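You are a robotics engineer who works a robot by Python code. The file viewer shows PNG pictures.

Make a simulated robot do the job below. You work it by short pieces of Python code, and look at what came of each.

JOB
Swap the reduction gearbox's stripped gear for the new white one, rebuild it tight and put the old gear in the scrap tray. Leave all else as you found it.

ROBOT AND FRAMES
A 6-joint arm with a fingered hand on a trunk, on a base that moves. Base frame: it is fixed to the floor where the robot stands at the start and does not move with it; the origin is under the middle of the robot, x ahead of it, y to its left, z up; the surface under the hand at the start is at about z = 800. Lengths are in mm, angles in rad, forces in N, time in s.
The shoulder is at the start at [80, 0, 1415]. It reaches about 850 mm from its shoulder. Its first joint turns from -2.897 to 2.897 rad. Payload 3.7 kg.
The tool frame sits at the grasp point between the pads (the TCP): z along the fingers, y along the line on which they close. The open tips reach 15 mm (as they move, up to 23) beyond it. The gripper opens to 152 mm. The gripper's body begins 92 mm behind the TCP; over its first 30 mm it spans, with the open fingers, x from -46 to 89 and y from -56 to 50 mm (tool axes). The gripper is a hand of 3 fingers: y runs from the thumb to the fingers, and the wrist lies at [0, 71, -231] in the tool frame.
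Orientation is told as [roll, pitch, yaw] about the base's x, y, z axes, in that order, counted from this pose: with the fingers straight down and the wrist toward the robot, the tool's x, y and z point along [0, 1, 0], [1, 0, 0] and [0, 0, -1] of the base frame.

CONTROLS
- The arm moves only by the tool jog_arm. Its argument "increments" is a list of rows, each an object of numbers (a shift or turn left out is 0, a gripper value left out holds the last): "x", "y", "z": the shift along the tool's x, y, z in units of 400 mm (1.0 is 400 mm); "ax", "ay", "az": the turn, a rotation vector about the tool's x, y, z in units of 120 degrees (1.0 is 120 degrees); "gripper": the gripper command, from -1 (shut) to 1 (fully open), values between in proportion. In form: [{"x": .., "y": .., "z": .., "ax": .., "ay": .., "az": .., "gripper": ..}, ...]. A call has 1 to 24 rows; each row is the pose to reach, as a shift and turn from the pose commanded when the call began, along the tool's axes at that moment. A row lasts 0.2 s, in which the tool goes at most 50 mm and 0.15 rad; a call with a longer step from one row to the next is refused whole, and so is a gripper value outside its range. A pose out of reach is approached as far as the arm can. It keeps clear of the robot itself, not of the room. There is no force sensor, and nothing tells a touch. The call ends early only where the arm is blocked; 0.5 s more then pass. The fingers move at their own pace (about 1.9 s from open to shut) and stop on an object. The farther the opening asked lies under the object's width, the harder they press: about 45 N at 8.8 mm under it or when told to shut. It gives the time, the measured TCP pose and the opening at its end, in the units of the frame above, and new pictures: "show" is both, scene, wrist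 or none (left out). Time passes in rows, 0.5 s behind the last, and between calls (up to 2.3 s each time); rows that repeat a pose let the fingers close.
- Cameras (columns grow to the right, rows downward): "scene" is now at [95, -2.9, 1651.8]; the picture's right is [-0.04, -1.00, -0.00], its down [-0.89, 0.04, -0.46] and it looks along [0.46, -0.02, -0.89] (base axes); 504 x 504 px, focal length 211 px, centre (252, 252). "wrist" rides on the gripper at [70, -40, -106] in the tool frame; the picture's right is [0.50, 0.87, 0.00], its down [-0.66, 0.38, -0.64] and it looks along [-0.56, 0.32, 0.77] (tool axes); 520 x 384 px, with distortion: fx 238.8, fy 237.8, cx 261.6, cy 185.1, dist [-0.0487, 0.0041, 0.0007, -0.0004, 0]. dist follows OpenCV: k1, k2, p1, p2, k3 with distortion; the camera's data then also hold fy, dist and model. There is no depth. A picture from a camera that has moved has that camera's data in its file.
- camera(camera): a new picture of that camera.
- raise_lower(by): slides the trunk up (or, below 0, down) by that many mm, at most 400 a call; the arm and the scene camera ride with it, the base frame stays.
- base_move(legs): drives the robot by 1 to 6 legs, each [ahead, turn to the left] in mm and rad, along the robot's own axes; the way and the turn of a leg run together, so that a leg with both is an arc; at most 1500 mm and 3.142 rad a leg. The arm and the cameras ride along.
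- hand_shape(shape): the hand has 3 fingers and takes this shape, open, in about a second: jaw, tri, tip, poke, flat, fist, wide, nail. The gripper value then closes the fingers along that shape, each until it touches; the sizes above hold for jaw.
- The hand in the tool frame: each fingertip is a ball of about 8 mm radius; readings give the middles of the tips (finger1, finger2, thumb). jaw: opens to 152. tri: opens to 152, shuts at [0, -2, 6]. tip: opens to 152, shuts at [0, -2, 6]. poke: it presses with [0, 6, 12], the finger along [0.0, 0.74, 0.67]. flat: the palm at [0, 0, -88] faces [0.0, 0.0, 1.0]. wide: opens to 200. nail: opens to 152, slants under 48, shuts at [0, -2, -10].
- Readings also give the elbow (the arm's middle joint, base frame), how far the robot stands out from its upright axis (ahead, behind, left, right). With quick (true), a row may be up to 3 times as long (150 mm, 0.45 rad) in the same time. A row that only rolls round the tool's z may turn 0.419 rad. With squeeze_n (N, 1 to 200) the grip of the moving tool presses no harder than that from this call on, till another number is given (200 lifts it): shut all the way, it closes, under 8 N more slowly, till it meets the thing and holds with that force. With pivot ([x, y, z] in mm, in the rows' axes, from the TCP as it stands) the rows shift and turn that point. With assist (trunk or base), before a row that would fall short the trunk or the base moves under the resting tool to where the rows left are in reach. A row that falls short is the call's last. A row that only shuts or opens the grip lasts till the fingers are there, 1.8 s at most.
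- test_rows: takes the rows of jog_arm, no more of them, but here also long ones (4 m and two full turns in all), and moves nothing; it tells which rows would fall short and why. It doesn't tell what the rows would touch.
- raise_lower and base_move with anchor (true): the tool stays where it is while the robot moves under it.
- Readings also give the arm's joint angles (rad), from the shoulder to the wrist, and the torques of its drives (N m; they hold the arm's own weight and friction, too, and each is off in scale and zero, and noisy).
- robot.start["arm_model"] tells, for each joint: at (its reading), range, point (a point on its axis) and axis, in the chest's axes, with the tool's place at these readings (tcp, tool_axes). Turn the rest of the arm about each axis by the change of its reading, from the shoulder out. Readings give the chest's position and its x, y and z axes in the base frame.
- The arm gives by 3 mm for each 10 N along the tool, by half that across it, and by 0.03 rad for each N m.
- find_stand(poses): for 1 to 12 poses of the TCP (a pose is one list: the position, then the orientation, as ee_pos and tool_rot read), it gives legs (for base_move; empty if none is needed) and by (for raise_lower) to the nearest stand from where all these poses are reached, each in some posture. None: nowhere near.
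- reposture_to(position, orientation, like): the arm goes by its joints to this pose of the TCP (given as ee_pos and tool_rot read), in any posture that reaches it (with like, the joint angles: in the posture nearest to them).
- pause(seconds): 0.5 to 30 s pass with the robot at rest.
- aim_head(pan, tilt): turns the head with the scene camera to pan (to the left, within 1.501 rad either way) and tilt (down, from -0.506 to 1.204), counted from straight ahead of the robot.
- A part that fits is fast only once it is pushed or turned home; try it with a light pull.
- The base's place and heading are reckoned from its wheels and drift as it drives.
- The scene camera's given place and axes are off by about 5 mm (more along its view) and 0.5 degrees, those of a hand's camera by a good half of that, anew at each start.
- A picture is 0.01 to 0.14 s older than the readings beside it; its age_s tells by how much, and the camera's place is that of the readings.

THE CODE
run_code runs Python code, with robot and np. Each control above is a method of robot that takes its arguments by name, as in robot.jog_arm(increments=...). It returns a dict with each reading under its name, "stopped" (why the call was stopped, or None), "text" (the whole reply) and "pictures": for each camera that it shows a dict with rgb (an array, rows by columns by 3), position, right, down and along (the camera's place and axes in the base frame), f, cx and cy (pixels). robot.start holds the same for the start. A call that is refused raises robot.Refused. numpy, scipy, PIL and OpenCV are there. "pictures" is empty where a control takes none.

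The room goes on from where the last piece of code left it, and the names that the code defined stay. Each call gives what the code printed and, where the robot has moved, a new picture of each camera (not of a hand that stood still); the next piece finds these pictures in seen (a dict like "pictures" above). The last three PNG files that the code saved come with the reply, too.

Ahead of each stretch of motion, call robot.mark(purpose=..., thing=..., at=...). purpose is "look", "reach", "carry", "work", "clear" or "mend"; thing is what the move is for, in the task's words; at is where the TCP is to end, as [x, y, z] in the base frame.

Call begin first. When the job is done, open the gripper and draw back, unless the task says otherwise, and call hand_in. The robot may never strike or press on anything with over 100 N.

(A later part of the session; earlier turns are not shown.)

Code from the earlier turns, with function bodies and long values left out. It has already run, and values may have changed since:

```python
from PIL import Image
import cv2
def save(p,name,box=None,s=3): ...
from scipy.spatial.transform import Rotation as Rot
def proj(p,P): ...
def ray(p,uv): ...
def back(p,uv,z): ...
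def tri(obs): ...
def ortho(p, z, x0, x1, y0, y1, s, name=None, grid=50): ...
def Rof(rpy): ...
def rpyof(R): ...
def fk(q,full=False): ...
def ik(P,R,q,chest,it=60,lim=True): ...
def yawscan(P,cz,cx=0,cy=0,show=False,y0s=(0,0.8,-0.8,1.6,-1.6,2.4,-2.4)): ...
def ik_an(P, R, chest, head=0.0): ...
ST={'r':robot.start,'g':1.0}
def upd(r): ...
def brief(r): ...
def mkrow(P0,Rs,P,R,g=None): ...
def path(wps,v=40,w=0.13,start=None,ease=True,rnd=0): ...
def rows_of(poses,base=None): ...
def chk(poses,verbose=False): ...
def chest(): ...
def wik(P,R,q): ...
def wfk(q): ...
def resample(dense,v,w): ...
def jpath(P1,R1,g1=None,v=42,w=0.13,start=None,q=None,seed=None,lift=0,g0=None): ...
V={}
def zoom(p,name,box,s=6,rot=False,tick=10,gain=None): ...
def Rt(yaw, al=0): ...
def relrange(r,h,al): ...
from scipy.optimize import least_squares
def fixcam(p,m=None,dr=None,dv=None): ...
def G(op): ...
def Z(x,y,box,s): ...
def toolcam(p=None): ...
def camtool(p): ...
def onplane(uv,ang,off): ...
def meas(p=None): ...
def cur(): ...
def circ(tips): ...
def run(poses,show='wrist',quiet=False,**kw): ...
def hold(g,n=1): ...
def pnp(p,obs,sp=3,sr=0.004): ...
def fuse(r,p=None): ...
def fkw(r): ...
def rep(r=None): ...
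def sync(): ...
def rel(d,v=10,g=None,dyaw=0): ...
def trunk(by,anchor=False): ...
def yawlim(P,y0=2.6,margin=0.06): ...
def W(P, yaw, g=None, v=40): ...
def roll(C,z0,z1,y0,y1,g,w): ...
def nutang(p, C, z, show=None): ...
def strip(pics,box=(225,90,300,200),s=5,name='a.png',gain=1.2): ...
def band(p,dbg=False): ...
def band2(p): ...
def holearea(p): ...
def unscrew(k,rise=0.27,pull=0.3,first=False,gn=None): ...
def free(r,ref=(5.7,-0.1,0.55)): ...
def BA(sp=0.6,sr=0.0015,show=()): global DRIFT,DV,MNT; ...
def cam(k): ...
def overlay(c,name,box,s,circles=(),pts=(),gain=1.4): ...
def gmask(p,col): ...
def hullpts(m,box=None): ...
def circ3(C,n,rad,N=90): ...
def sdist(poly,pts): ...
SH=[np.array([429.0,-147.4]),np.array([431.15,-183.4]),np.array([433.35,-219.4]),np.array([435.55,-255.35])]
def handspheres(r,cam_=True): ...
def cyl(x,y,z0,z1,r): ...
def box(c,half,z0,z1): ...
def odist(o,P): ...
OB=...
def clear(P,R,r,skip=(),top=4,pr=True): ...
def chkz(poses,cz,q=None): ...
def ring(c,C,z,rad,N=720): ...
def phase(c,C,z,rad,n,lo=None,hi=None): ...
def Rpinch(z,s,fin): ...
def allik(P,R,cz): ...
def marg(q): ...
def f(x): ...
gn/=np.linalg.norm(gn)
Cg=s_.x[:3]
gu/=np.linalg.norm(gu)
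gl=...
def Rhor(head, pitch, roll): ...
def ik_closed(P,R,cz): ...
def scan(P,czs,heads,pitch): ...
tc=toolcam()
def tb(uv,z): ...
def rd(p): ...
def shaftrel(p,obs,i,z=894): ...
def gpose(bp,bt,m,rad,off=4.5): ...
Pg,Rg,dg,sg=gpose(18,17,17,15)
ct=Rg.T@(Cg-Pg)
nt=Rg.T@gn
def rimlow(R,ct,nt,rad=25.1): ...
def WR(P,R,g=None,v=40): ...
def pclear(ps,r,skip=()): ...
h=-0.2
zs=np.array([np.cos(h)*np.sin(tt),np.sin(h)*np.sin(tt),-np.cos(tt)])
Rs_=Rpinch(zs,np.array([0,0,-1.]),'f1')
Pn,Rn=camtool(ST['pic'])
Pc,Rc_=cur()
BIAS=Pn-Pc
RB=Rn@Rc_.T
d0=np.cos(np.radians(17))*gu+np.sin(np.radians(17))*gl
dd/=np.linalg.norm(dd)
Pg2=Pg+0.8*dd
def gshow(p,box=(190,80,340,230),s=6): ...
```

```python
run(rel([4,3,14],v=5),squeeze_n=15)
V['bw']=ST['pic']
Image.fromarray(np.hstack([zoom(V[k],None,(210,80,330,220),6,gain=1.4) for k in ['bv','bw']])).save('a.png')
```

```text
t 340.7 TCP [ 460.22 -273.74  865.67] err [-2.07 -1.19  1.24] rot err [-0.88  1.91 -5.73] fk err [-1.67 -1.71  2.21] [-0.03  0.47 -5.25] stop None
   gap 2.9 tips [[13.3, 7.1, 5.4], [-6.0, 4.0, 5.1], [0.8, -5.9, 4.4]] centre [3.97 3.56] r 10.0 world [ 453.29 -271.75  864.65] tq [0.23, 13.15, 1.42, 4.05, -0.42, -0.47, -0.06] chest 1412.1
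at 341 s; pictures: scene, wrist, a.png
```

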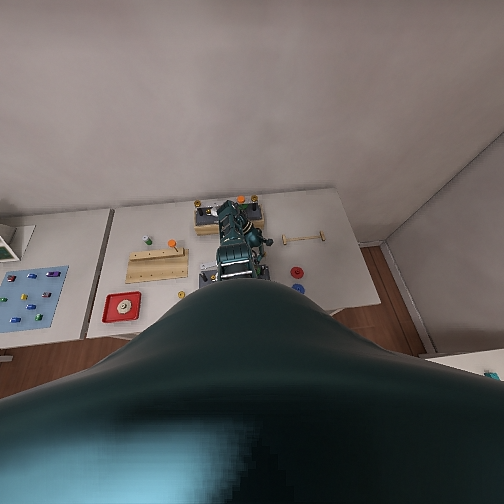

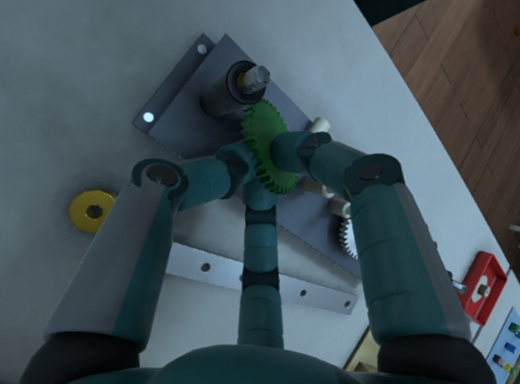

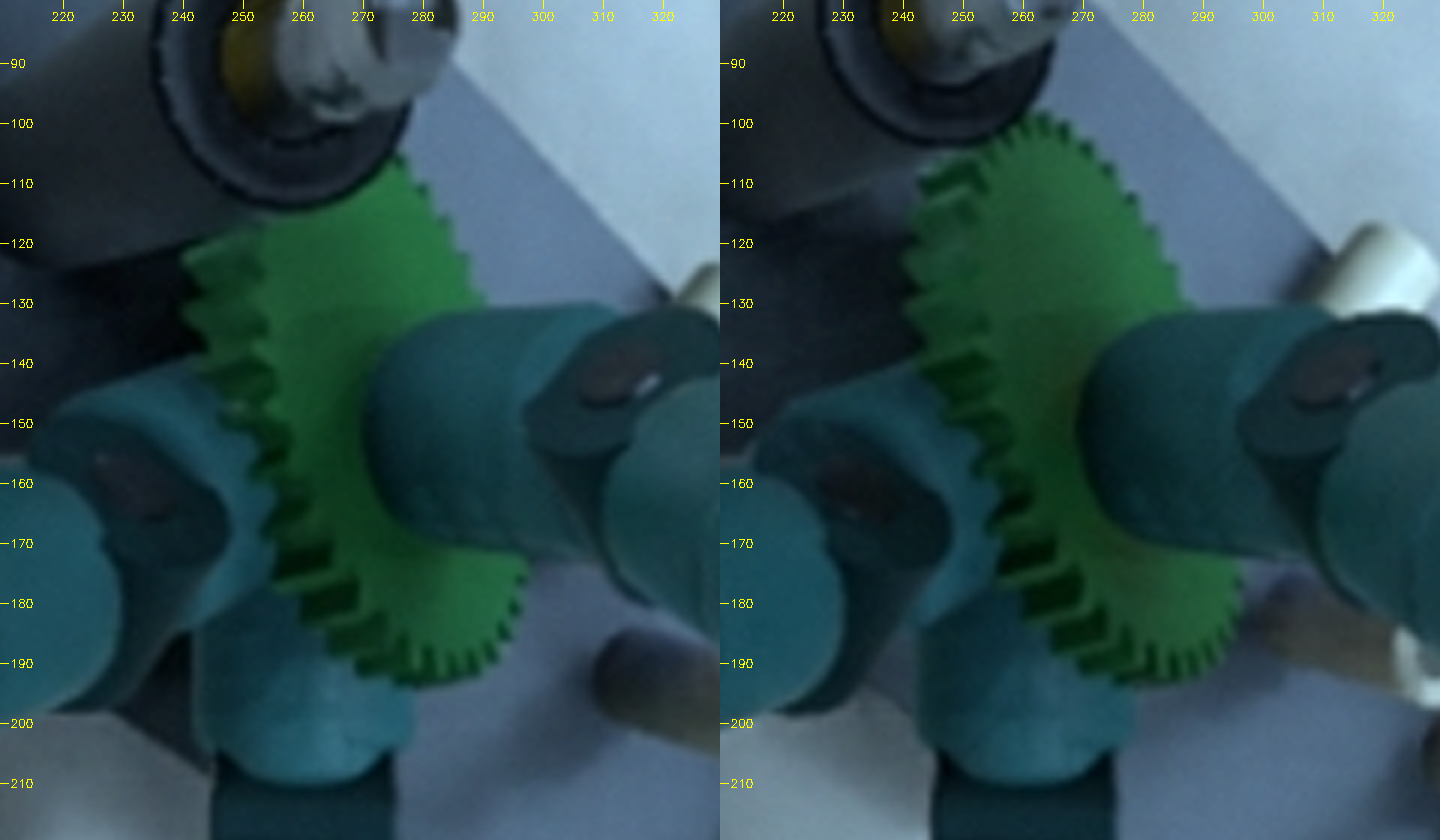

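```python
pts=np.array([(262.5,98.3),(279,112.3),(286.3,124.5),(297.2,176.2),(292.5,190),(283.3,193.3),(252.5,107),(251.3,129),(252.3,137),(260,166),(265,173.2),(269.2,181)])
def fitcirc(c,pts,c0,n0,rad=28.3,sp=4,sn=0.2):
    t=np.linspace(0,2*np.pi,721)
    def mk(x):
        n=Rot.from_rotvec(x[3:]).apply(n0);a=np.cross(n,[0.3,0.2,1]);a/=np.linalg.norm(a);b=np.cross(n,a)
        return c0+x[:3],n,proj(c,c0+x[:3]+rad*(np.outer(np.cos(t),a)+np.outer(np.sin(t),b)))
    def f(x):
        uv=mk(x)[2];d=np.linalg.norm(uv[None]-pts[:,None],axis=2);i=d.argmin(1);j=(i+1)%720;tg=uv[j]-uv[i];tg/=np.linalg.norm(tg,axis=1)[:,None]
        e=pts-uv[i];return np.r_[(e[:,0]*tg[:,1]-e[:,1]*tg[:,0])/0.6,x[:3]/sp,x[3:]/sn]
    s=least_squares(f,np.zeros(6),x_scale=[1,1,1,.02,.02,.02],diff_step=None);C,n,_=mk(s.x);return C,n,np.round(s.fun[:-6]*0.6,1)
ct2,nt2,e=fitcirc(tc,pts,ct,nt);print(ct,nt,ct2,nt2,e,np.degrees(np.arcsin(-nt2[2])))
lo,sl=rimlow(Rs_,ct2,nt2);Ps_=np.array([518,-408,800.5])+25*np.array([np.cos(h),np.sin(h),0])-lo;print(Ps_,sl,lo)
BIAS=np.array([-1.7,-1.5,2.0])
lift=path([WR(Pg+[28,-5,72],Rg,-1,22)])
turn=path([WR(Ps_+[0,0,50],Rs_,-1,30),WR(Ps_+[0,0,14],Rs_,-1,18)],start=lift[-1][:2],w=0.12)
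print(chk(lift+turn),pclear(turn,15,('gwheel','gpin')))
# clearance of the held gear along the way
t=np.linspace(0,6.28,24);a=np.cross(nt2,[0,0,1.]);a/=np.linalg.norm(a);b=np.cross(nt2,a);ring=ct2+28.3*(np.outer(np.cos(t),a)+np.outer(np.sin(t),b))
print([min((round(float(odist(o,P+BIAS+ring@(RB@R).T).min())),n) for n,o in OB.items() if n not in('gwheel','gpin')) for P,R,g in lift+turn])
```

```text
[10.48  5.75 19.41] [ 0.83  0.48 -0.29] [ 9.37  6.28 17.95] [ 0.83  0.51 -0.23] [-0.1  0.3 -0.1 -0.3  0.1 -0.  -0.1  0.3  0.2 -0.8  0.5 -0.1] 13.5204941010862
[ 518.14 -408.08  838.83] 48.55268565559488 [ 24.36  -4.88 -38.33]
([], np.float64(0.36), array([ 0.24, -0.14,  0.  ,  1.38, -1.77, -0.55, -0.42])) (15, (24.0, 'table', 'f11.0.8'))
[(2, 'postR'), (7, 'postR'), (14, 'studR'), (8, 'studR'), (7, 'postR'), (13, 'postR'), (21, 'postR'), (31, 'postR'), (39, 'base'), (38, 'base'), (42, 'base'), (48, 'base'), (50, 'nutR'), (49, 'table'), (48, 'table'), (47, 'table'), (48, 'table'), (30, 'table'), (12, 'table')]
at 341 s; pictures: none, as the robot has not moved
```

```python
lift=path([WR(Pg+[38,2,70],Rg,-1,22)])
turn=path([WR(Ps_+[0,0,72],Rs_,-1,30)],start=lift[-1][:2],w=0.12)
# blend the descent into the last part of the turn
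n=len(turn);turn=[(P+[14*np.sin(np.pi*(i+1)/n),0,-32*max(0,(i+1)/n-0.55)**2/0.45**2],R,g) for i,(P,R,g) in enumerate(turn)]
turn+=path([WR(Ps_+[0,0,14],Rs_,-1,14)],start=turn[-1][:2])
print(chk(lift+turn),pclear(turn,15,('gwheel','gpin')))
cl=[min((round(float(odist(o,P+BIAS+ring@(RB@R).T).min())),n) for n,o in OB.items() if n not in('gwheel','gpin')) for P,R,g in lift+turn];print(cl)
if not chk(lift+turn)[0] and min(c[0] for c in cl[2:])>=11:
    robot.mark(purpose='mend',thing='green gear, turned right way up',at=[float(x) for x in Ps_])
    run(lift+turn,squeeze_n=15)
    V['bx']=ST['pic']
    Image.fromarray(np.hstack([zoom(V[k],None,(210,80,330,220),6,gain=1.4) for k in ['bw','bx']])).save('a.png')
```

```text
([], np.float64(0.42), array([ 0.24, -0.14,  0.  ,  1.38, -1.77, -0.55, -0.42])) (15, (24.0, 'table', 'f11.0.8'))
[(5, 'postR'), (11, 'postR'), (23, 'studR'), (21, 'postR'), (22, 'postR'), (29, 'postR'), (38, 'postR'), (48, 'postR'), (51, 'base'), (54, 'base'), (57, 'nutR'), (56, 'nutR'), (56, 'nutR'), (57, 'nutR'), (51, 'table'), (45, 'table'), (38, 'table'), (25, 'table'), (12, 'table')]
t 344.9 TCP [ 518.04 -408.11  854.13] err [-1.8  -1.53  3.3 ] rot err [-3.65  1.5   1.59] fk err [-2.16 -1.89  3.28] [-2.79  2.37  2.5 ] stop None
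   gap 2.9 tips [[11.8, 6.8, 5.8], [-6.0, 4.0, 5.1], [0.8, -5.9, 4.4]] centre [3.27 3.08] r 9.3 world [ 519.93 -407.43  847.64] tq [0.33, 4.26, 1.26, 5.65, -0.32, -0.41, 0.19] chest 1412.1
at 345 s; pictures: scene, wrist, a.png
```

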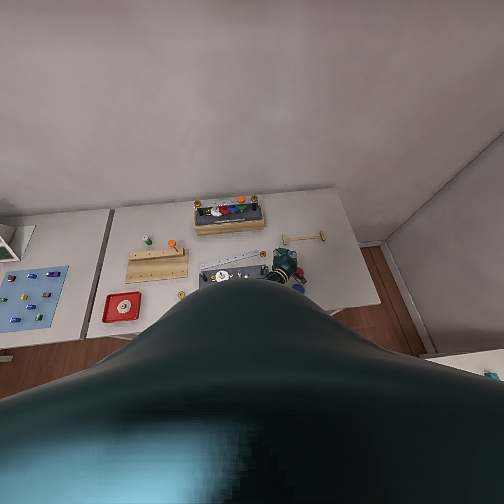

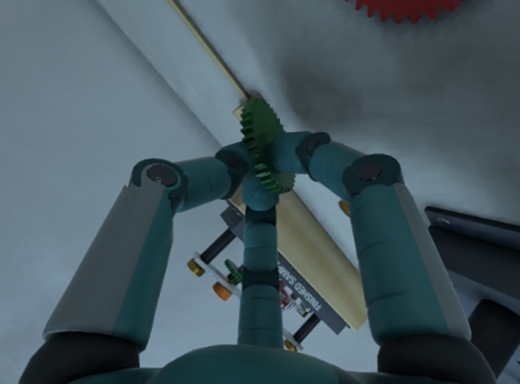

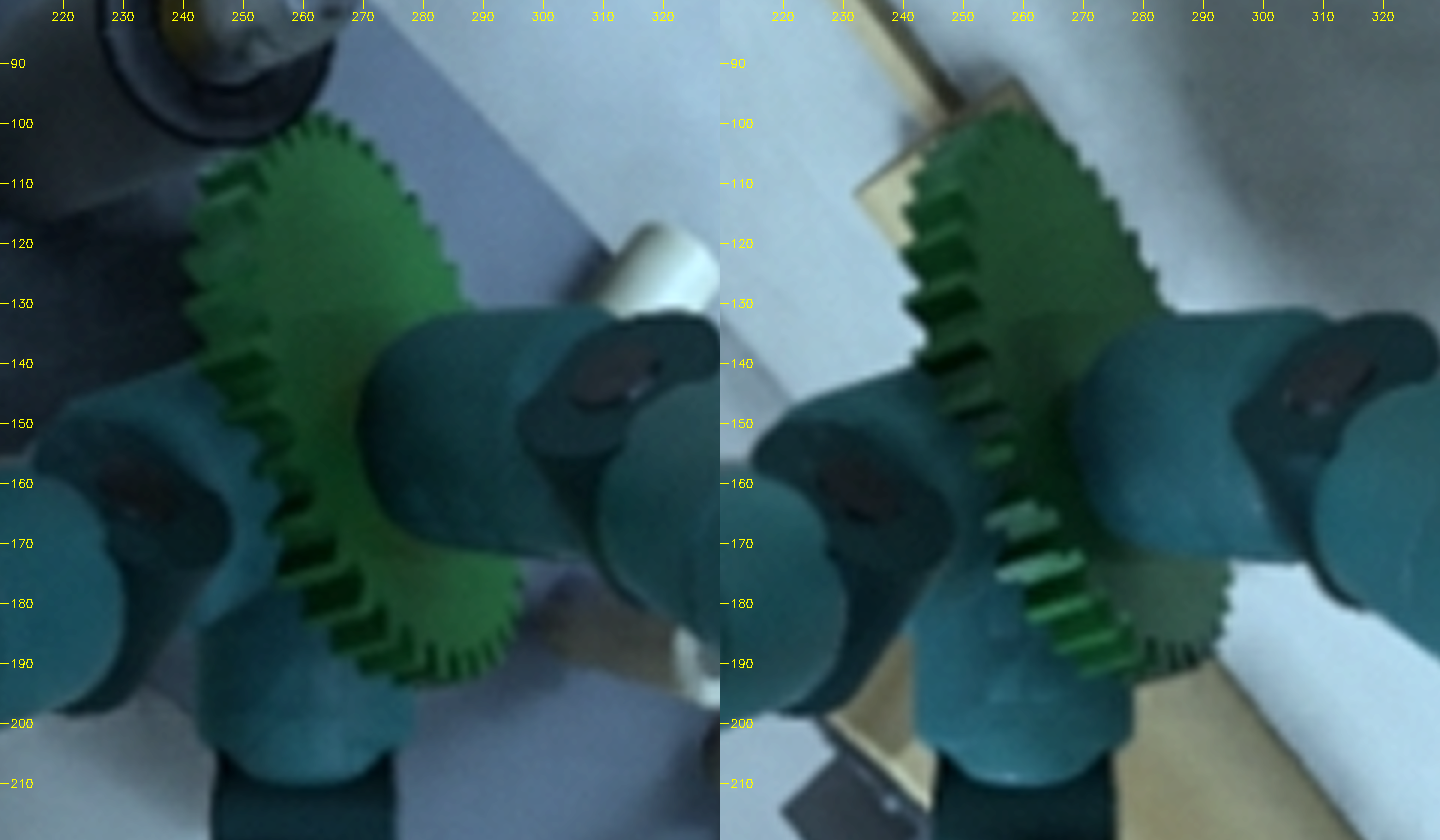

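```python
Pn,Rn=camtool(ST['pic']);Pc,Rc_=cur();BIAS=np.array([-2,-1.7,3.2]);RB=Rn@Rc_.T
pts=np.array([(258.5,98),(272.5,107),(279.3,118),(282.5,124.5),(294.8,175),(293.3,184),(289,189.5),(283,192.5),(251.5,113),(252,127),(253.6,137),(265.5,166),(269.5,173)])
ct3,nt3,e=fitcirc(tc,pts,ct2,nt2);print(ct3,nt3,e,rimlow(Rs_,ct3,nt3))
for dz in (0,-2,-4):
    for r in (14,19,22): print(dz,r,clear(Ps_+[0,0,dz],Rs_,r,skip=('gwheel','gpin'),pr=False)[:3])
for s in (10,20,30,45):
    print(s,clear(Ps_+[0,0,-2]-s*zs,Rs_,20,skip=('gwheel','gpin'),pr=False)[:3])
```

```text
[ 9.04  5.65 19.52] [ 0.83  0.54 -0.17] [ 0.3 -0.2 -0.1 -0.1 -0.3  0.1  1.2 -1.8 -0.1 -0.5 -0.8  1.   1.3] (array([ 26.92,  -6.45, -37.58]), np.float64(44.711628602993706))
0 14 [(10.5, 'table', 'f11.0.8'), (19.2, 'postR', 'palm'), (23.4, 'studR', 'palm')]
0 19 [(8.4, 'table', 'f11.0.8'), (19.2, 'postR', 'palm'), (23.4, 'studR', 'palm')]
0 22 [(7.3, 'table', 'f11.0.8'), (19.2, 'postR', 'palm'), (23.4, 'studR', 'palm')]
-2 14 [(8.5, 'table', 'f11.0.8'), (18.8, 'postR', 'palm'), (23.4, 'studR', 'palm')]
-2 19 [(6.4, 'table', 'f11.0.8'), (18.8, 'postR', 'palm'), (23.4, 'studR', 'palm')]
-2 22 [(5.3, 'table', 'f11.0.8'), (18.8, 'postR', 'palm'), (23.4, 'studR', 'palm')]
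-4 14 [(6.5, 'table', 'f11.0.8'), (18.6, 'postR', 'palm'), (22.3, 'blue', 'cam')]
-4 19 [(4.4, 'table', 'f11.0.8'), (18.6, 'postR', 'palm'), (22.3, 'blue', 'cam')]
-4 22 [(3.3, 'table', 'f11.0.8'), (18.6, 'postR', 'palm'), (22.3, 'blue', 'cam')]
10 [(11.8, 'table', 'f11.0.8'), (20.2, 'postR', 'palm'), (23.4, 'studR', 'palm')]
20 [(17.5, 'table', 'f11.0.8'), (23.6, 'postR', 'palm'), (25.2, 'studR', 'palm')]
30 [(23.3, 'table', 'f11.0.8'), (28.8, 'postR', 'palm'), (29.0, 'studR', 'palm')]
45 [(30.7, 'studR', 'f22.0.4'), (31.9, 'table', 'f11.0.8'), (33.2, 'postR', 'f22.0.2')]
at 345 s; pictures: none, as the robot has not moved
```

```python
Pl=Ps_+[0,0,-2.5]
ps=path([WR(Pl+[0,0,4],Rs_,-1,7),WR(Pl,Rs_,-1,2.5)])
P,R,_=ps[-1];ps+=[(P,R,G(22))]
hz=np.array([np.cos(h),np.sin(h),0]);wd=-hz*0.97+np.array([0,0,0.24])
ps+=[(a,b,G(22)) for a,b,c in path([WR(Pl+6*wd,Rs_,None,3),WR(Pl+26*wd,Rs_,None,5)],start=(P,R))]
print(chk(ps),pclear(ps,19,('gwheel','gpin')),pclear(ps,19,('gwheel','gpin','table')))
run(ps,squeeze_n=15,show='both')
V['by']=ST['pic']
zoom(V['by'],'a.png',(200,40,400,240),5,gain=1.3)
```

```text
([], np.float64(0.06), array([ 0.24, -0.19,  0.  ,  1.39, -1.83, -0.57, -0.35])) (3, (5.9, 'table', 'f11.0.8')) (5, (18.7, 'postR', 'palm'))
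t 348.3 TCP [ 492.67 -403.34  841.69] err [-2.75 -1.96  2.33] rot err [-2.52  5.22  0.13] fk err [-3.32 -2.04  2.74] [-3.78  5.71 -0.19] stop None
   gap 22.8 tips [[17.6, 11.2, 6.8], [-15.9, 9.1, 6.6], [-0.4, -18.2, 6.5]] centre [1.43 0.89] r 19.2 world [ 497.04 -404.17  836.49] tq [0.61, 2.98, 1.19, 5.47, -0.41, -0.39, 0.23] chest 1412.1
at 348 s; pictures: scene, wrist, a.png
```

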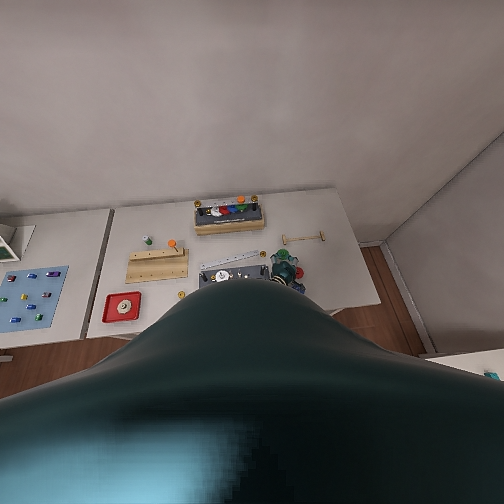

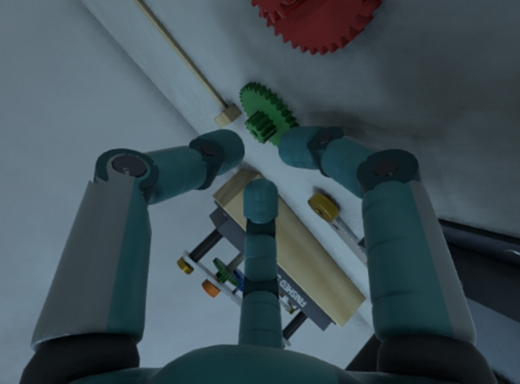

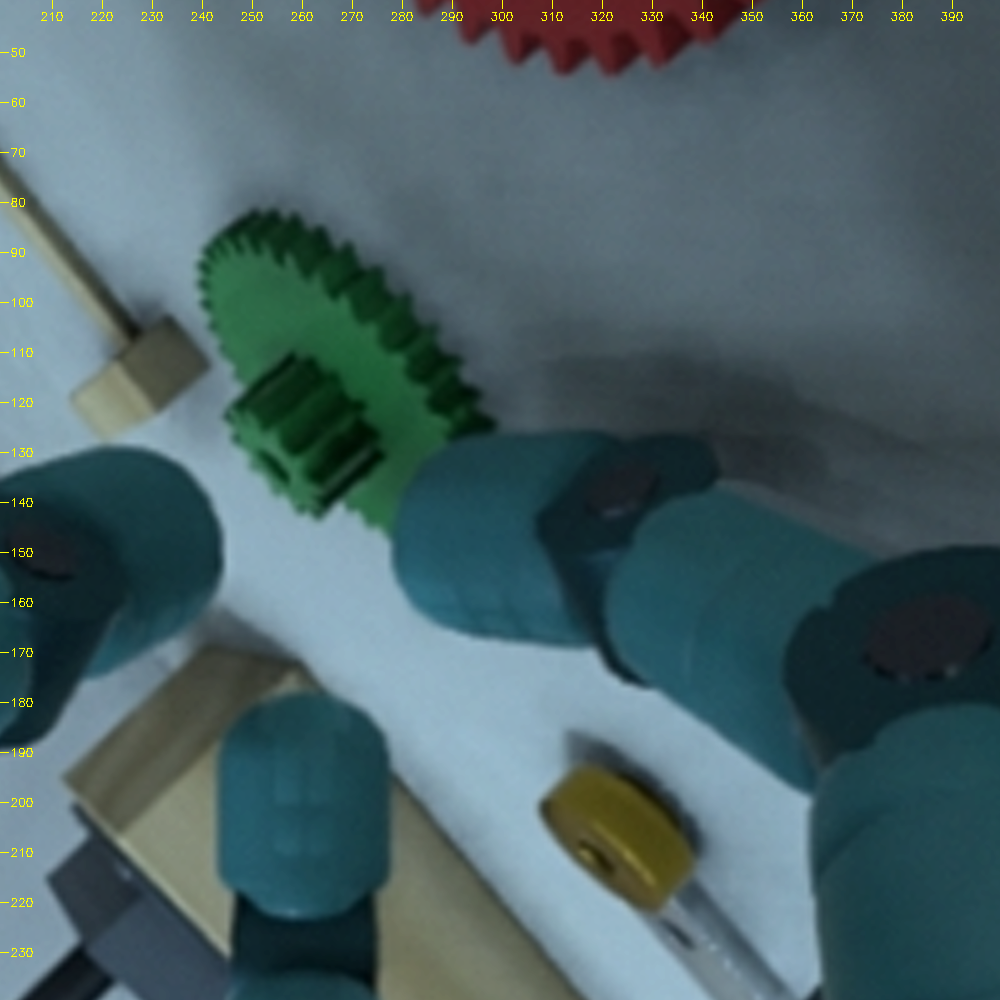

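```python
c=fixcam(V['by'])
Gb=back(c,(254.8,133),820.5);print('green bore top',Gb)
overlay(c,'a.png',(220,60,330,170),8,circles=[(Gb[0],Gb[1],807,28.3),(Gb[0],Gb[1],800.5,28.3),(Gb[0],Gb[1],820.5,10.5)])
for k in('gwheel','gpin'):OB.pop(k)
OB['green']=('c',Gb[0],Gb[1],800,821,28.3)
# sleeve check in the pictures of the approach
SC=np.array([411.8,-244.5,831.3]);SA=np.array([0.99,-0.14,0]);SA/=np.linalg.norm(SA)
def sshow(p,box,s,SC,SA,L=19.3,r=5.8):
    c=fixcam(p);im=zoom(c,None,box,s,gain=1.3);t=np.linspace(0,2*np.pi,37);a=np.cross(SA,[0.01,0.02,1]);a/=np.linalg.norm(a);b=np.cross(SA,a)
    for e,col in((-L,(255,0,0)),(L,(255,0,255))):
        uv=proj(c,SC+e*SA+r*(np.outer(np.cos(t),a)+np.outer(np.sin(t),b)))
        for q in (uv-box[:2]+0.5)*s: cv2.circle(im,(int(q[0]),int(q[1])),1,col,-1)
    return im
Image.fromarray(np.hstack([sshow(V['bt'],(280,85,360,165),8,SC,SA),sshow(V['bw'],(280,95,360,175),8,SC,SA)])).save('b.png')
yawS=np.arctan2(SA[1],SA[0])+np.pi/2;print(yawS)
for cz in (1412,1440):
    print(cz,[[marg(q) for q in ik_closed([414,-247,z],Rof([0,0,yawS]),cz)] for z in (935,880,840)])
    for hd in np.arange(-0.9,0.91,0.3):
        z=np.array([np.cos(hd),np.sin(hd),0]);x=np.array([0,0,-1.]);R=np.stack([x,np.cross(z,x),z],1)
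        for si in (2,):
            P=np.array([*SH[si],905])-6*z+9*R[:,1]
            print('   ',round(hd,1),[np.round(q,2).tolist() for q in ik_closed(P,R,cz)],clear(P,R,18,skip=('sleeve','sh3'),pr=False)[:2])
```

```text
green bore top [ 525.09 -413.61  820.5 ]
1.4303136984044988
1412 [[], [], [0.11]]
    -0.9 [] [(-9.6, 'sh1', 'f12.0.1'), (-7.6, 'sh2', 'f11.0.1')]
    -0.6 [] [(-10.6, 'sh2', 'f11.0.0'), (1.0, 'whitep', 'f12.0.0')]
    -0.3 [[-0.97, -0.07, 0.0, 1.11, -1.36, -1.91, 0.57]] [(-2.3, 'sh2', 'f10.0.8'), (6.5, 'table', 'cam')]
    -0.0 [[-0.9, -0.28, 0.0, 1.29, -1.56, -1.59, 0.56]] [(3.5, 'sh2', 'f10.0.4'), (6.5, 'table', 'cam')]
    0.3 [[-0.48, -0.42, 0.0, 1.37, -2.03, -1.02, 0.75]] [(6.5, 'table', 'cam'), (6.6, 'sh2', 'f10.0.0')]
    0.6 [[0.39, -0.4, 0.0, 1.36, 2.66, -0.67, 1.96], [0.39, -0.4, 0.0, 1.36, -0.48, 0.67, -1.18]] [(6.5, 'table', 'cam'), (10.1, 'sh2', 'f10.0.0')]
    0.9 [[0.72, -0.25, 0.0, 1.26, 1.95, -1.03, 2.49]] [(-7.2, 'base', 'cam'), (6.1, 'studR', 'th2.0.2')]
1440 [[], [0.07], [0.19]]
    -0.9 [] [(-9.6, 'sh1', 'f12.0.1'), (-7.6, 'sh2', 'f11.0.1')]
    -0.6 [] [(-10.6, 'sh2', 'f11.0.0'), (1.0, 'whitep', 'f12.0.0')]
    -0.3 [[-0.97, 0.01, 0.0, 0.87, -1.31, -1.87, 0.73]] [(-2.3, 'sh2', 'f10.0.8'), (6.5, 'table', 'cam')]
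    -0.0 [[-0.9, -0.21, 0.0, 1.09, -1.55, -1.59, 0.69]] [(3.5, 'sh2', 'f10.0.4'), (6.5, 'table', 'cam')]
    0.3 [[-0.48, -0.35, 0.0, 1.18, -2.09, -1.07, 0.87]] [(6.5, 'table', 'cam'), (6.6, 'sh2', 'f10.0.0')]
    0.6 [[0.39, -0.33, 0.0, 1.17, 2.72, -0.78, 1.88], [0.39, -0.33, 0.0, 1.17, -0.42, 0.78, -1.26]] [(6.5, 'table', 'cam'), (10.1, 'sh2', 'f10.0.0')]
    0.9 [[0.72, -0.18, 0.0, 1.06, 2.01, -1.09, 2.35]] [(-7.2, 'base', 'cam'), (6.1, 'studR', 'th2.0.2')]
at 348 s; pictures: a.png, b.png
```

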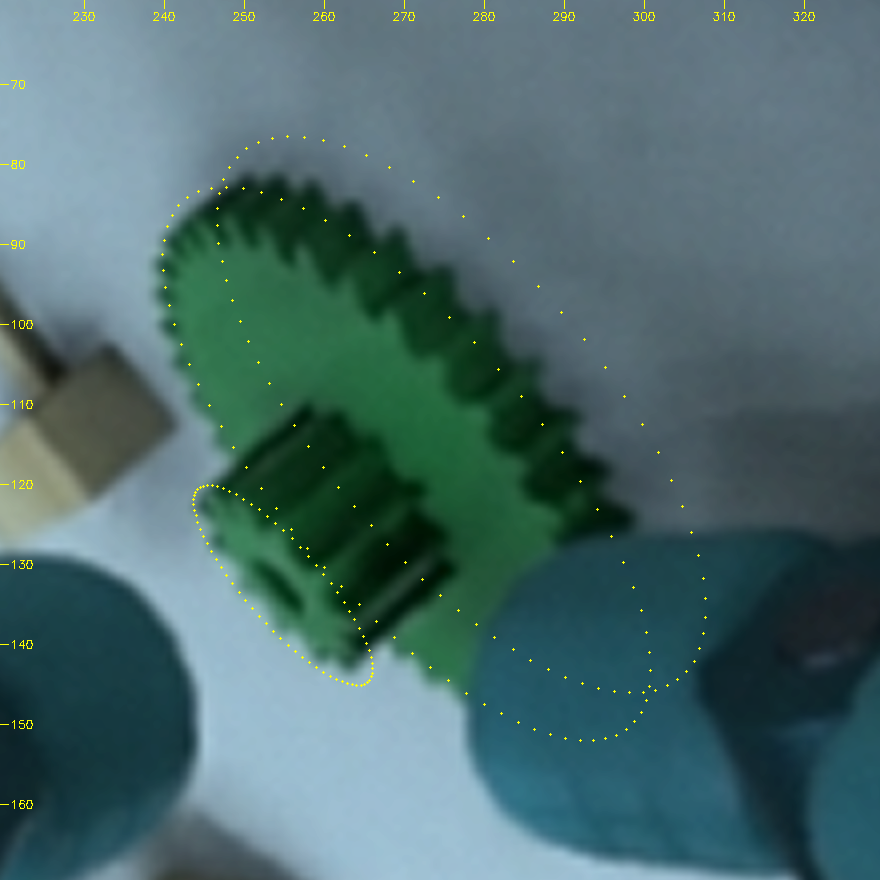

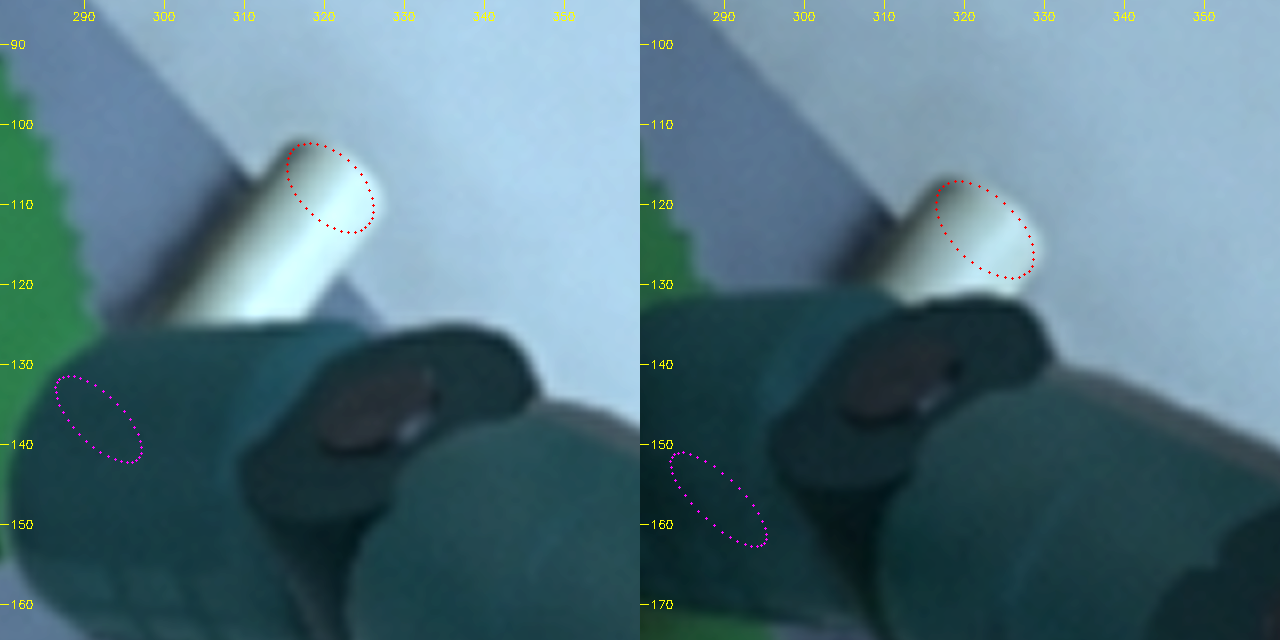

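```python
OB['green']=('c',530,-413,800,821,28.3)
def Rthr(hd,pit=0):
    z=np.array([np.cos(hd)*np.cos(pit),np.sin(hd)*np.cos(pit),-np.sin(pit)]);x=np.array([0,0,-1.]);x=x-z*(x@z);x/=np.linalg.norm(x);return np.stack([x,np.cross(z,x),z],1)
for cz in (1450,1460,1470,1480):
    print(cz,[[marg(q) for q in ik_closed([414,-247,z],Rof([0,0,yawS]),cz)] for z in (935,900,880,840,825)])
    for hd in (0,0.15,0.3):
        R=Rthr(hd);P=np.array([*SH[2],905])+7*R[:,1]
        print('   ',hd,[np.round(q,2).tolist() for q in ik_closed(P,R,cz)])
for yw in (1.5,1.6,1.7,1.8):print(yw,[marg(q) for q in ik_closed([414,-247,932],Rof([0,0,yw]),1460)])
```

```text
1450 [[], [0.04], [0.1], [0.22], [0.27]]
    0 [[-0.86, -0.17, 0.0, 1.0, -1.58, -1.56, 0.74]]
    0.15 [[-0.72, -0.25, 0.0, 1.06, -1.79, -1.35, 0.78]]
    0.3 [[-0.44, -0.31, 0.0, 1.1, -2.14, -1.07, 0.93]]
1460 [[], [0.07], [0.13], [0.25], [0.3]]
    0 [[-0.86, -0.14, 0.0, 0.91, -1.58, -1.56, 0.8]]
    0.15 [[-0.72, -0.22, 0.0, 0.98, -1.8, -1.36, 0.84]]
    0.3 [[-0.44, -0.28, 0.0, 1.02, -2.16, -1.1, 0.98]]
1470 [[], [0.1], [0.16], [0.28], [0.33]]
    0 [[-0.86, -0.09, 0.0, 0.8, -1.58, -1.56, 0.86]]
    0.15 [[-0.72, -0.18, 0.0, 0.88, -1.81, -1.38, 0.9]]
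    0.3 [[-0.44, -0.24, 0.0, 0.92, -2.18, -1.13, 1.03]]
1480 [[0.03], [0.13], [0.19], [0.32], [0.37]]
    0 [[-0.86, -0.04, 0.0, 0.67, -1.58, -1.56, 0.94]]
    0.15 [[-0.72, -0.14, 0.0, 0.77, -1.82, -1.39, 0.96]]
    0.3 [[-0.44, -0.2, 0.0, 0.82, -2.2, -1.17, 1.08]]
1.5 [0.02]
1.6 [0.08]
1.7 [0.14]
1.8 [0.2]
at 348 s; pictures: none, as the robot has not moved
```

```python
robot.mark(purpose='mend',thing='toppled spacer sleeve',at=[414,-247,835])
trunk(58)
BIAS=np.array([-2,-1.7,3.0])
ps=path([WR([414,-247,934],Rof([0,0,1.6]),G(60),35)],w=0.13)
n=len(ps);ps=[(P+[0,0,32*np.sin(np.pi*((i+1)/n)**0.8)],R,g) for i,(P,R,g) in enumerate(ps)]
print(chk(ps),pclear(ps,38))
if not chk(ps)[0] and pclear(ps,38)[1][0]>12:
    run(ps)
    V['bz']=ST['pic']
    print(clear(*camtool(V['bz']),84))
    Image.fromarray(sshow(V['bz'],(200,50,330,180),7,SC,SA)).save('a.png')
```

```text
t 349.5 TCP [ 492.7  -404.46  901.06] err [-2.72 -3.09  2.29] rot err [-4.32  5.92  0.09] fk err [-2.74 -2.29  1.94] [-4.54  6.09 -0.24] stop None
   gap 22.7 tips [[17.6, 11.2, 6.8], [-15.9, 9.1, 6.6], [-0.4, -18.2, 6.5]] centre [1.43 0.89] r 19.2 world [ 497.07 -405.3   895.85] tq [0.66, 2.68, 0.88, 5.75, -0.25, -0.28, 0.15] chest 1471.5
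([], np.float64(0.5), array([-0.25,  0.05,  0.  ,  1.76, -0.72, -1.89, -1.56])) (2, (19.5, 'studR', 'f10.0.0'))
t 351.8 TCP [ 412.66 -247.68  931.63] err [-3.34 -2.38  0.63] rot err [-6.22  2.71  1.85] fk err [-3.29 -2.26  2.06] [-7.99  2.23  2.47] stop None
   gap 60.2 tips [[32.4, 18.7, 5.2], [-33.3, 19.1, 6.2], [-0.3, -39.4, 6.6]] centre [-0.57 -1.  ] r 38.4 world [ 413.25 -248.68  925.64] tq [0.77, 5.73, 1.04, 5.32, -0.42, 0.09, 0.03] chest 1471.5
[(29.4, 'studR', 'th0.0.0'), (36.0, 'postR', 'th0.0.0'), (49.7, 'sh3', 'f20.0.0'), (52.7, 'sh2', 'f20.0.0')]
[(29.4, 'studR', 'th0.0.0'), (36.0, 'postR', 'th0.0.0'), (49.7, 'sh3', 'f20.0.0'), (52.7, 'sh2', 'f20.0.0'), (72.5, 'sh1', 'f20.0.0'), (75.8, 'sl3', 'f20.0.0'), (87.0, 'sl2', 'f20.0.0'), (89.3, 'whitep', 'f20.0.0'), (89.7, 'white', 'f20.0.0'), (90.8, 'base', 'th0.0.0'), (99.4, 'sleeve', 'f10.0.0'), (108.4, 'bridge', 'f20.0.0'), (108.6, 'sl1', 'f20.0.0'), (115.4, 'table', 'f20.0.0'), (119.2, 'motor', 'f20.0.0'), (128.1, 'postL', 'f20.0.0'), (130.1, 'studL', 'f20.0.0'), (138.8, 'blue', 'th0.0.0'), (139.9, 'red', 'th0.0.0'), (144.2, 'green', 'th0.0.0'), (147.2, 'nutR', 'th0.0.0'), (170.6, 'sample', 'f20.0.0'), (209.7, 'rest', 'th0.0.0'), (236.0, 'nutL', 'f10.0.0'), (242.8, 'rail', 'f20.0.0'), (244.5, 'knob', 'f20.0.0'), (257.0, 'knobshaft', 'f20.0.0')]
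at 352 s; pictures: scene, wrist, a.png
```

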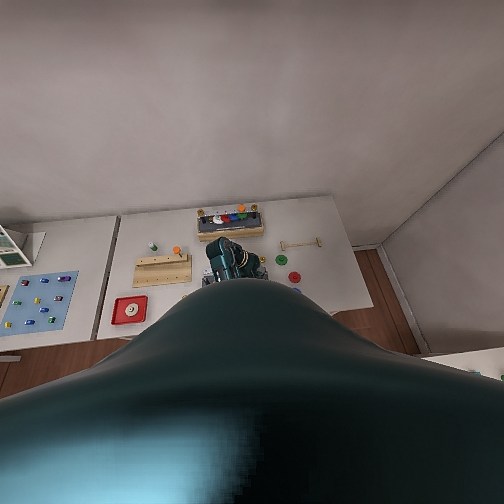

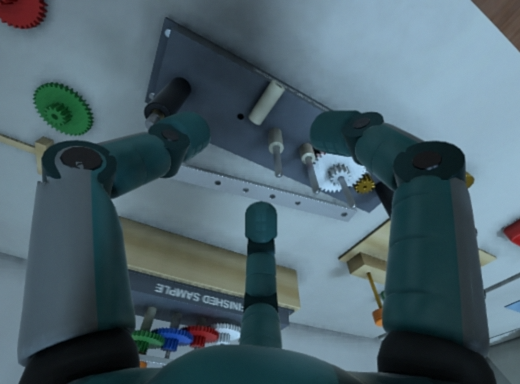

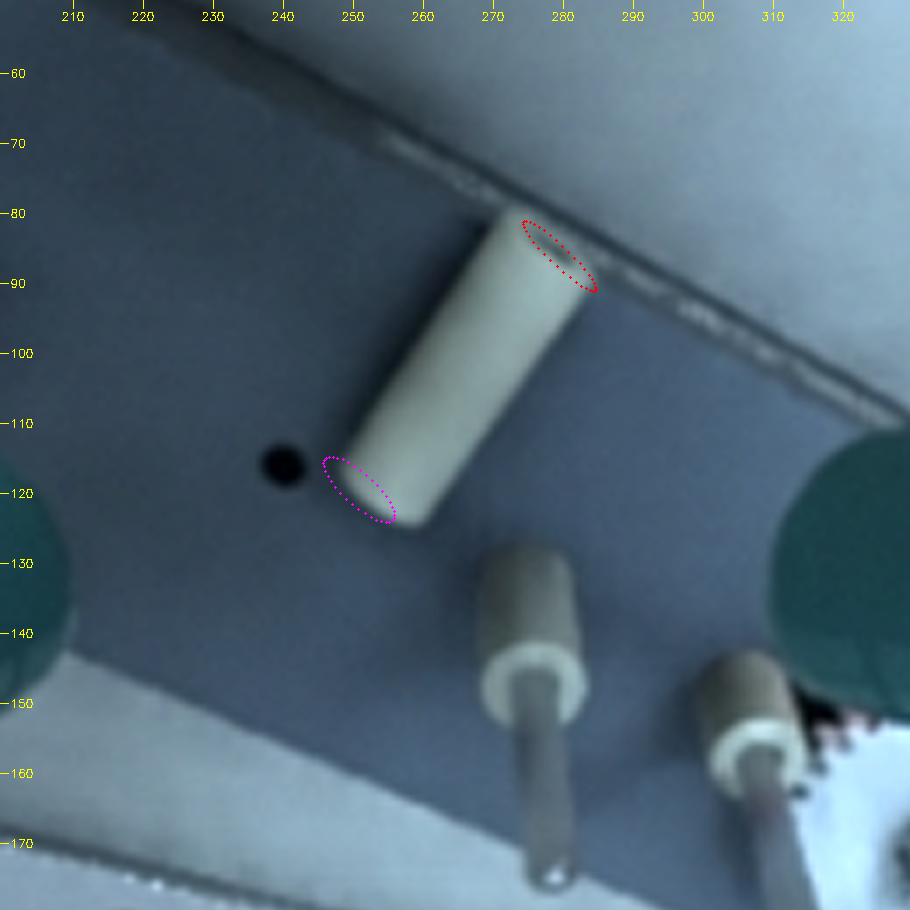

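```python
c=fixcam(V['bz'])
print('hole',back(c,(240.2,116),825.5),'t3',back(c,(278.2,174.3),894),'sl3 top',back(c,(275.8,147.4),854.5))
e0=back(c,(278.6,85.2),831.4);e1=back(c,(254.4,120.2),831.4);print(e0,e1,np.linalg.norm(e1-e0),(e1-e0)/np.linalg.norm(e1-e0))
r=upd(robot.hand_shape(shape='nail'));ST['g']=1;print(r['text'])
```

```text
hole [ 435.52 -256.22  825.5 ] t3 [ 432.03 -220.51  894.  ] sl3 top [ 432.54 -220.27  854.5 ]
[ 392.45 -242.89  831.4 ] [ 429.85 -244.16  831.4 ] 37.41832839016614 [ 1.   -0.03  0.  ]
time_s: 352.7
ee_pos: [413.1, -248.7, 932.6]
tool_rot: [-0.001, 0.004, 1.6]
finger_gap: 144.5
shape: nail
fingertips: [[72.3, 42.1, 7.2], [-71.4, 42.4, 7.1], [-0.2, -83.6, 6.2]]
joint angles: [-0.25, 0.045, 0.0, 1.777, -0.728, -1.899, -1.574]
joint torques: [0.09, 5.97, 0.98, 4.74, -0.45, 0.0, 0.07]
elbow: [157.0, -242.1, 1128.2]
trunk travel left (down, up): [-831.0, 9.0]
robot x, y, heading: [26.2, -251.5, -0.005]
stands out: [468.0, 268.0, 304.0, 304.0]
chest position: [28.1, -251.0, 1471.5]
chest axes: [[1.0, -0.0051, 0.0], [0.0051, 1.0, 0.0], [0.0, 0.0, 1.0]]
head pan, tilt: [-0.04, 1.094]
at 353 s; pictures: scene, wrist
```

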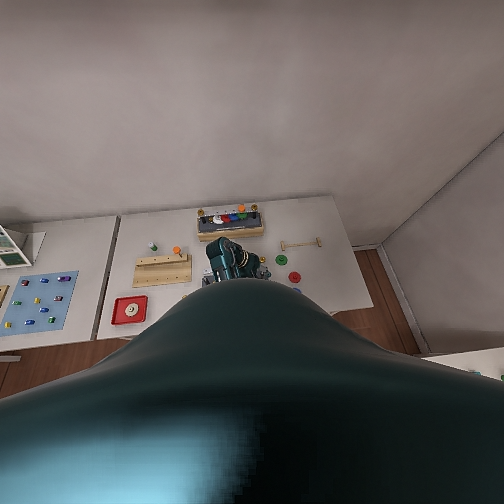

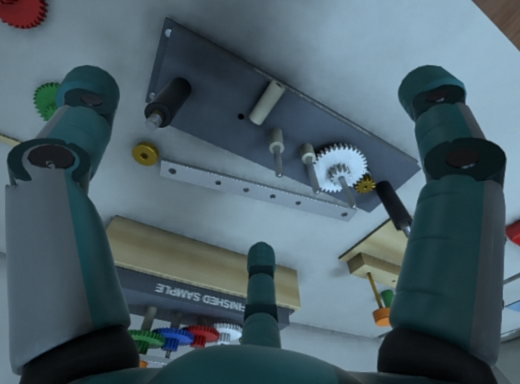

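```python
SC=np.array([412,-242.6,831.4]);SA=np.array([1,-0.035,0]);OB['sleeve']=('o',SC,SA,18.7,5.8)
BIAS=np.array([-2.3,-1.7,1.8]);RB=Rot.from_rotvec([-0.0065,0.002,0.002]).as_matrix()
ps=path([WR([415,-245,918],Rof([0,0,1.48]),G(47),4)])
print(len(ps),chk(ps))
run(ps+[ps[-1]]*2)
V['ca']=ST['pic']
zoom(V['ca'],'a.png',(120,60,400,260),4,gain=1.3)
```

```text
4 ([], np.float64(0.04), array([-0.24,  0.08,  0.  ,  1.68, -0.7 , -1.92, -1.43]))
t 354.5 TCP [ 414.87 -245.67  917.36] err [-2.43 -2.37  1.16] rot err [-3.02  1.9  -1.11] fk err [-2.89 -2.42  2.1 ] [-2.21  1.97 -0.62] stop None
   gap 59.9 tips [[29.2, 16.8, -6.9], [-28.7, 17.1, -7.3], [-0.6, -42.1, 3.4]] centre [ 0.13 -5.48] r 36.6 world [ 414.22 -251.13  920.94] tq [0.52, 6.29, 1.02, 4.87, -0.43, -0.07, 0.03] chest 1471.5
at 354 s; pictures: scene, wrist, a.png
```

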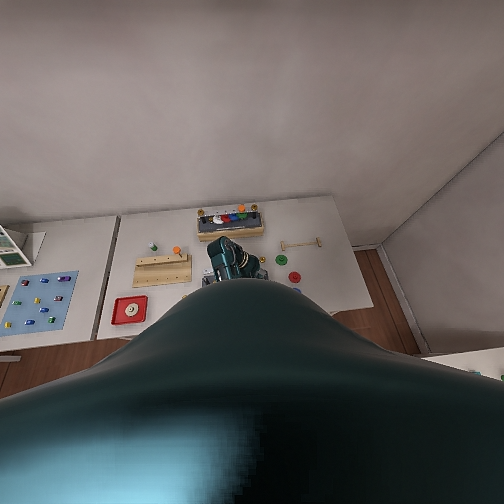

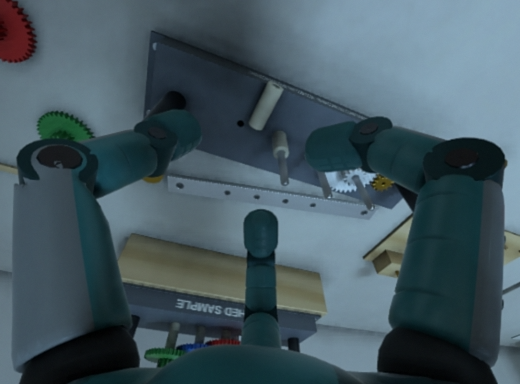

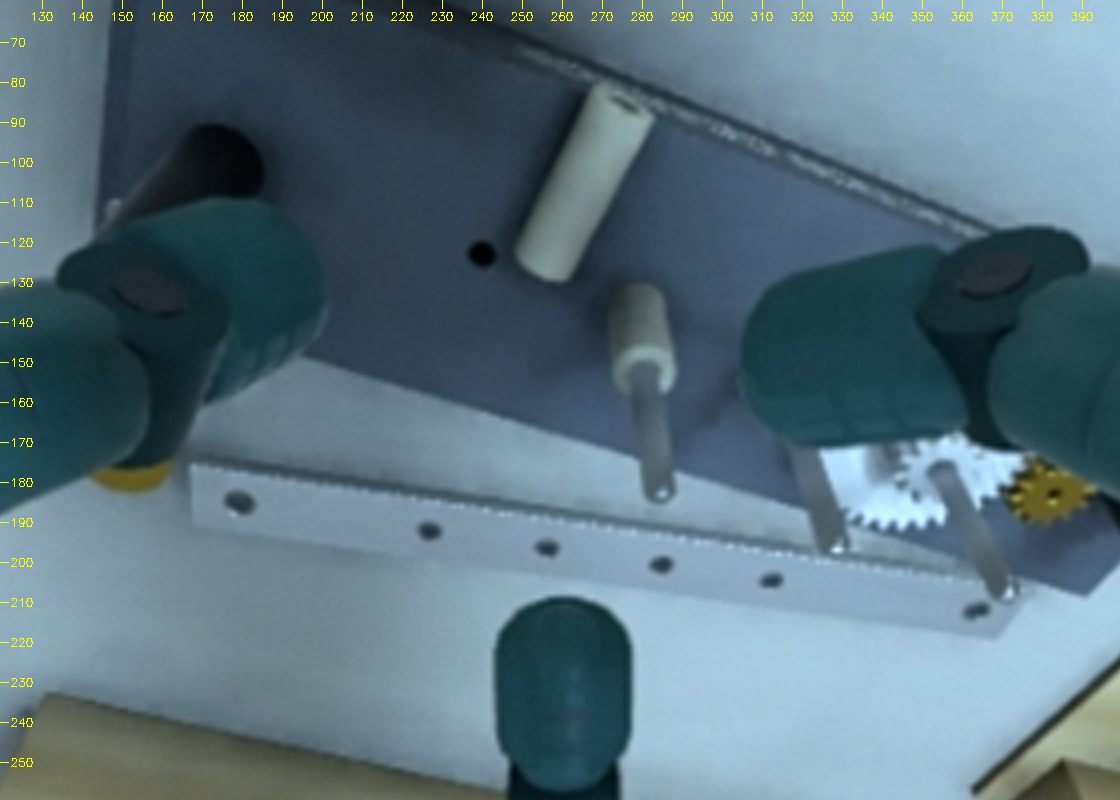

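```python
r=robot.camera(camera='wrist');print(r['text'])
zoom(r['pictures']['wrist'],'a.png',(120,60,400,260),4,gain=1.3)
```

```text
taken
at 355 s; pictures: a.png
```

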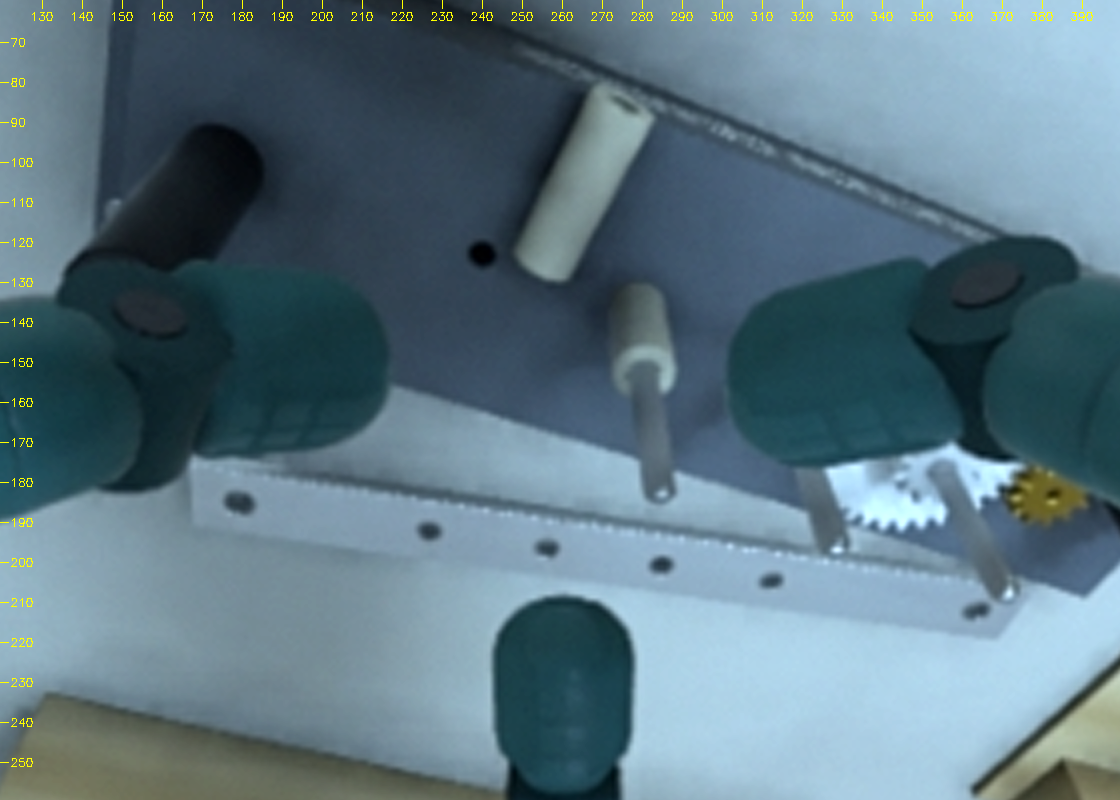

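```python
pn=r['pictures']['wrist']
e=np.array([0.866,0.5,0]);n=np.array([0.5,-0.866,0])
def onplane(uv,off):
    d=ray(tc,uv);s=(off-tc['position']@n)/(d@n);p=tc['position']+s*d;return round(p@e,1),round(p[2],1)
for off in (9,10.5,12):print(off,'jaw r21.8 dj',onplane((326.5,135.5),off),'nail dj',onplane((366,130),off),'jaw kn',onplane((390,163),off),'nail kn',onplane((463,163),off))
for P in ([31.5*0.866,31.5*.5,-10],[31.5*0.866,31.5*.5,-8],[0,-31.5,-10]):print(proj(tc,P))
Image.fromarray(pn['rgb']).resize((1040,768),Image.BICUBIC).save('a.png')
```

```text
9 jaw r21.8 dj (np.float64(38.8), np.float64(-10.4)) nail dj (np.float64(53.2), np.float64(-19.1)) jaw kn (np.float64(53.2), np.float64(-41.6)) nail kn (np.float64(68.3), np.float64(-52.3))
10.5 jaw r21.8 dj (np.float64(38.8), np.float64(-12.8)) nail dj (np.float64(52.8), np.float64(-21.3)) jaw kn (np.float64(52.9), np.float64(-43.2)) nail kn (np.float64(67.6), np.float64(-53.6))
12 jaw r21.8 dj (np.float64(38.8), np.float64(-15.3)) nail dj (np.float64(52.4), np.float64(-23.5)) jaw kn (np.float64(52.5), np.float64(-44.9)) nail kn (np.float64(66.8), np.float64(-55.0))
[[318.31 157.05]]
[[317.54 154.71]]
[[201.01 157.29]]
at 355 s; pictures: a.png
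```

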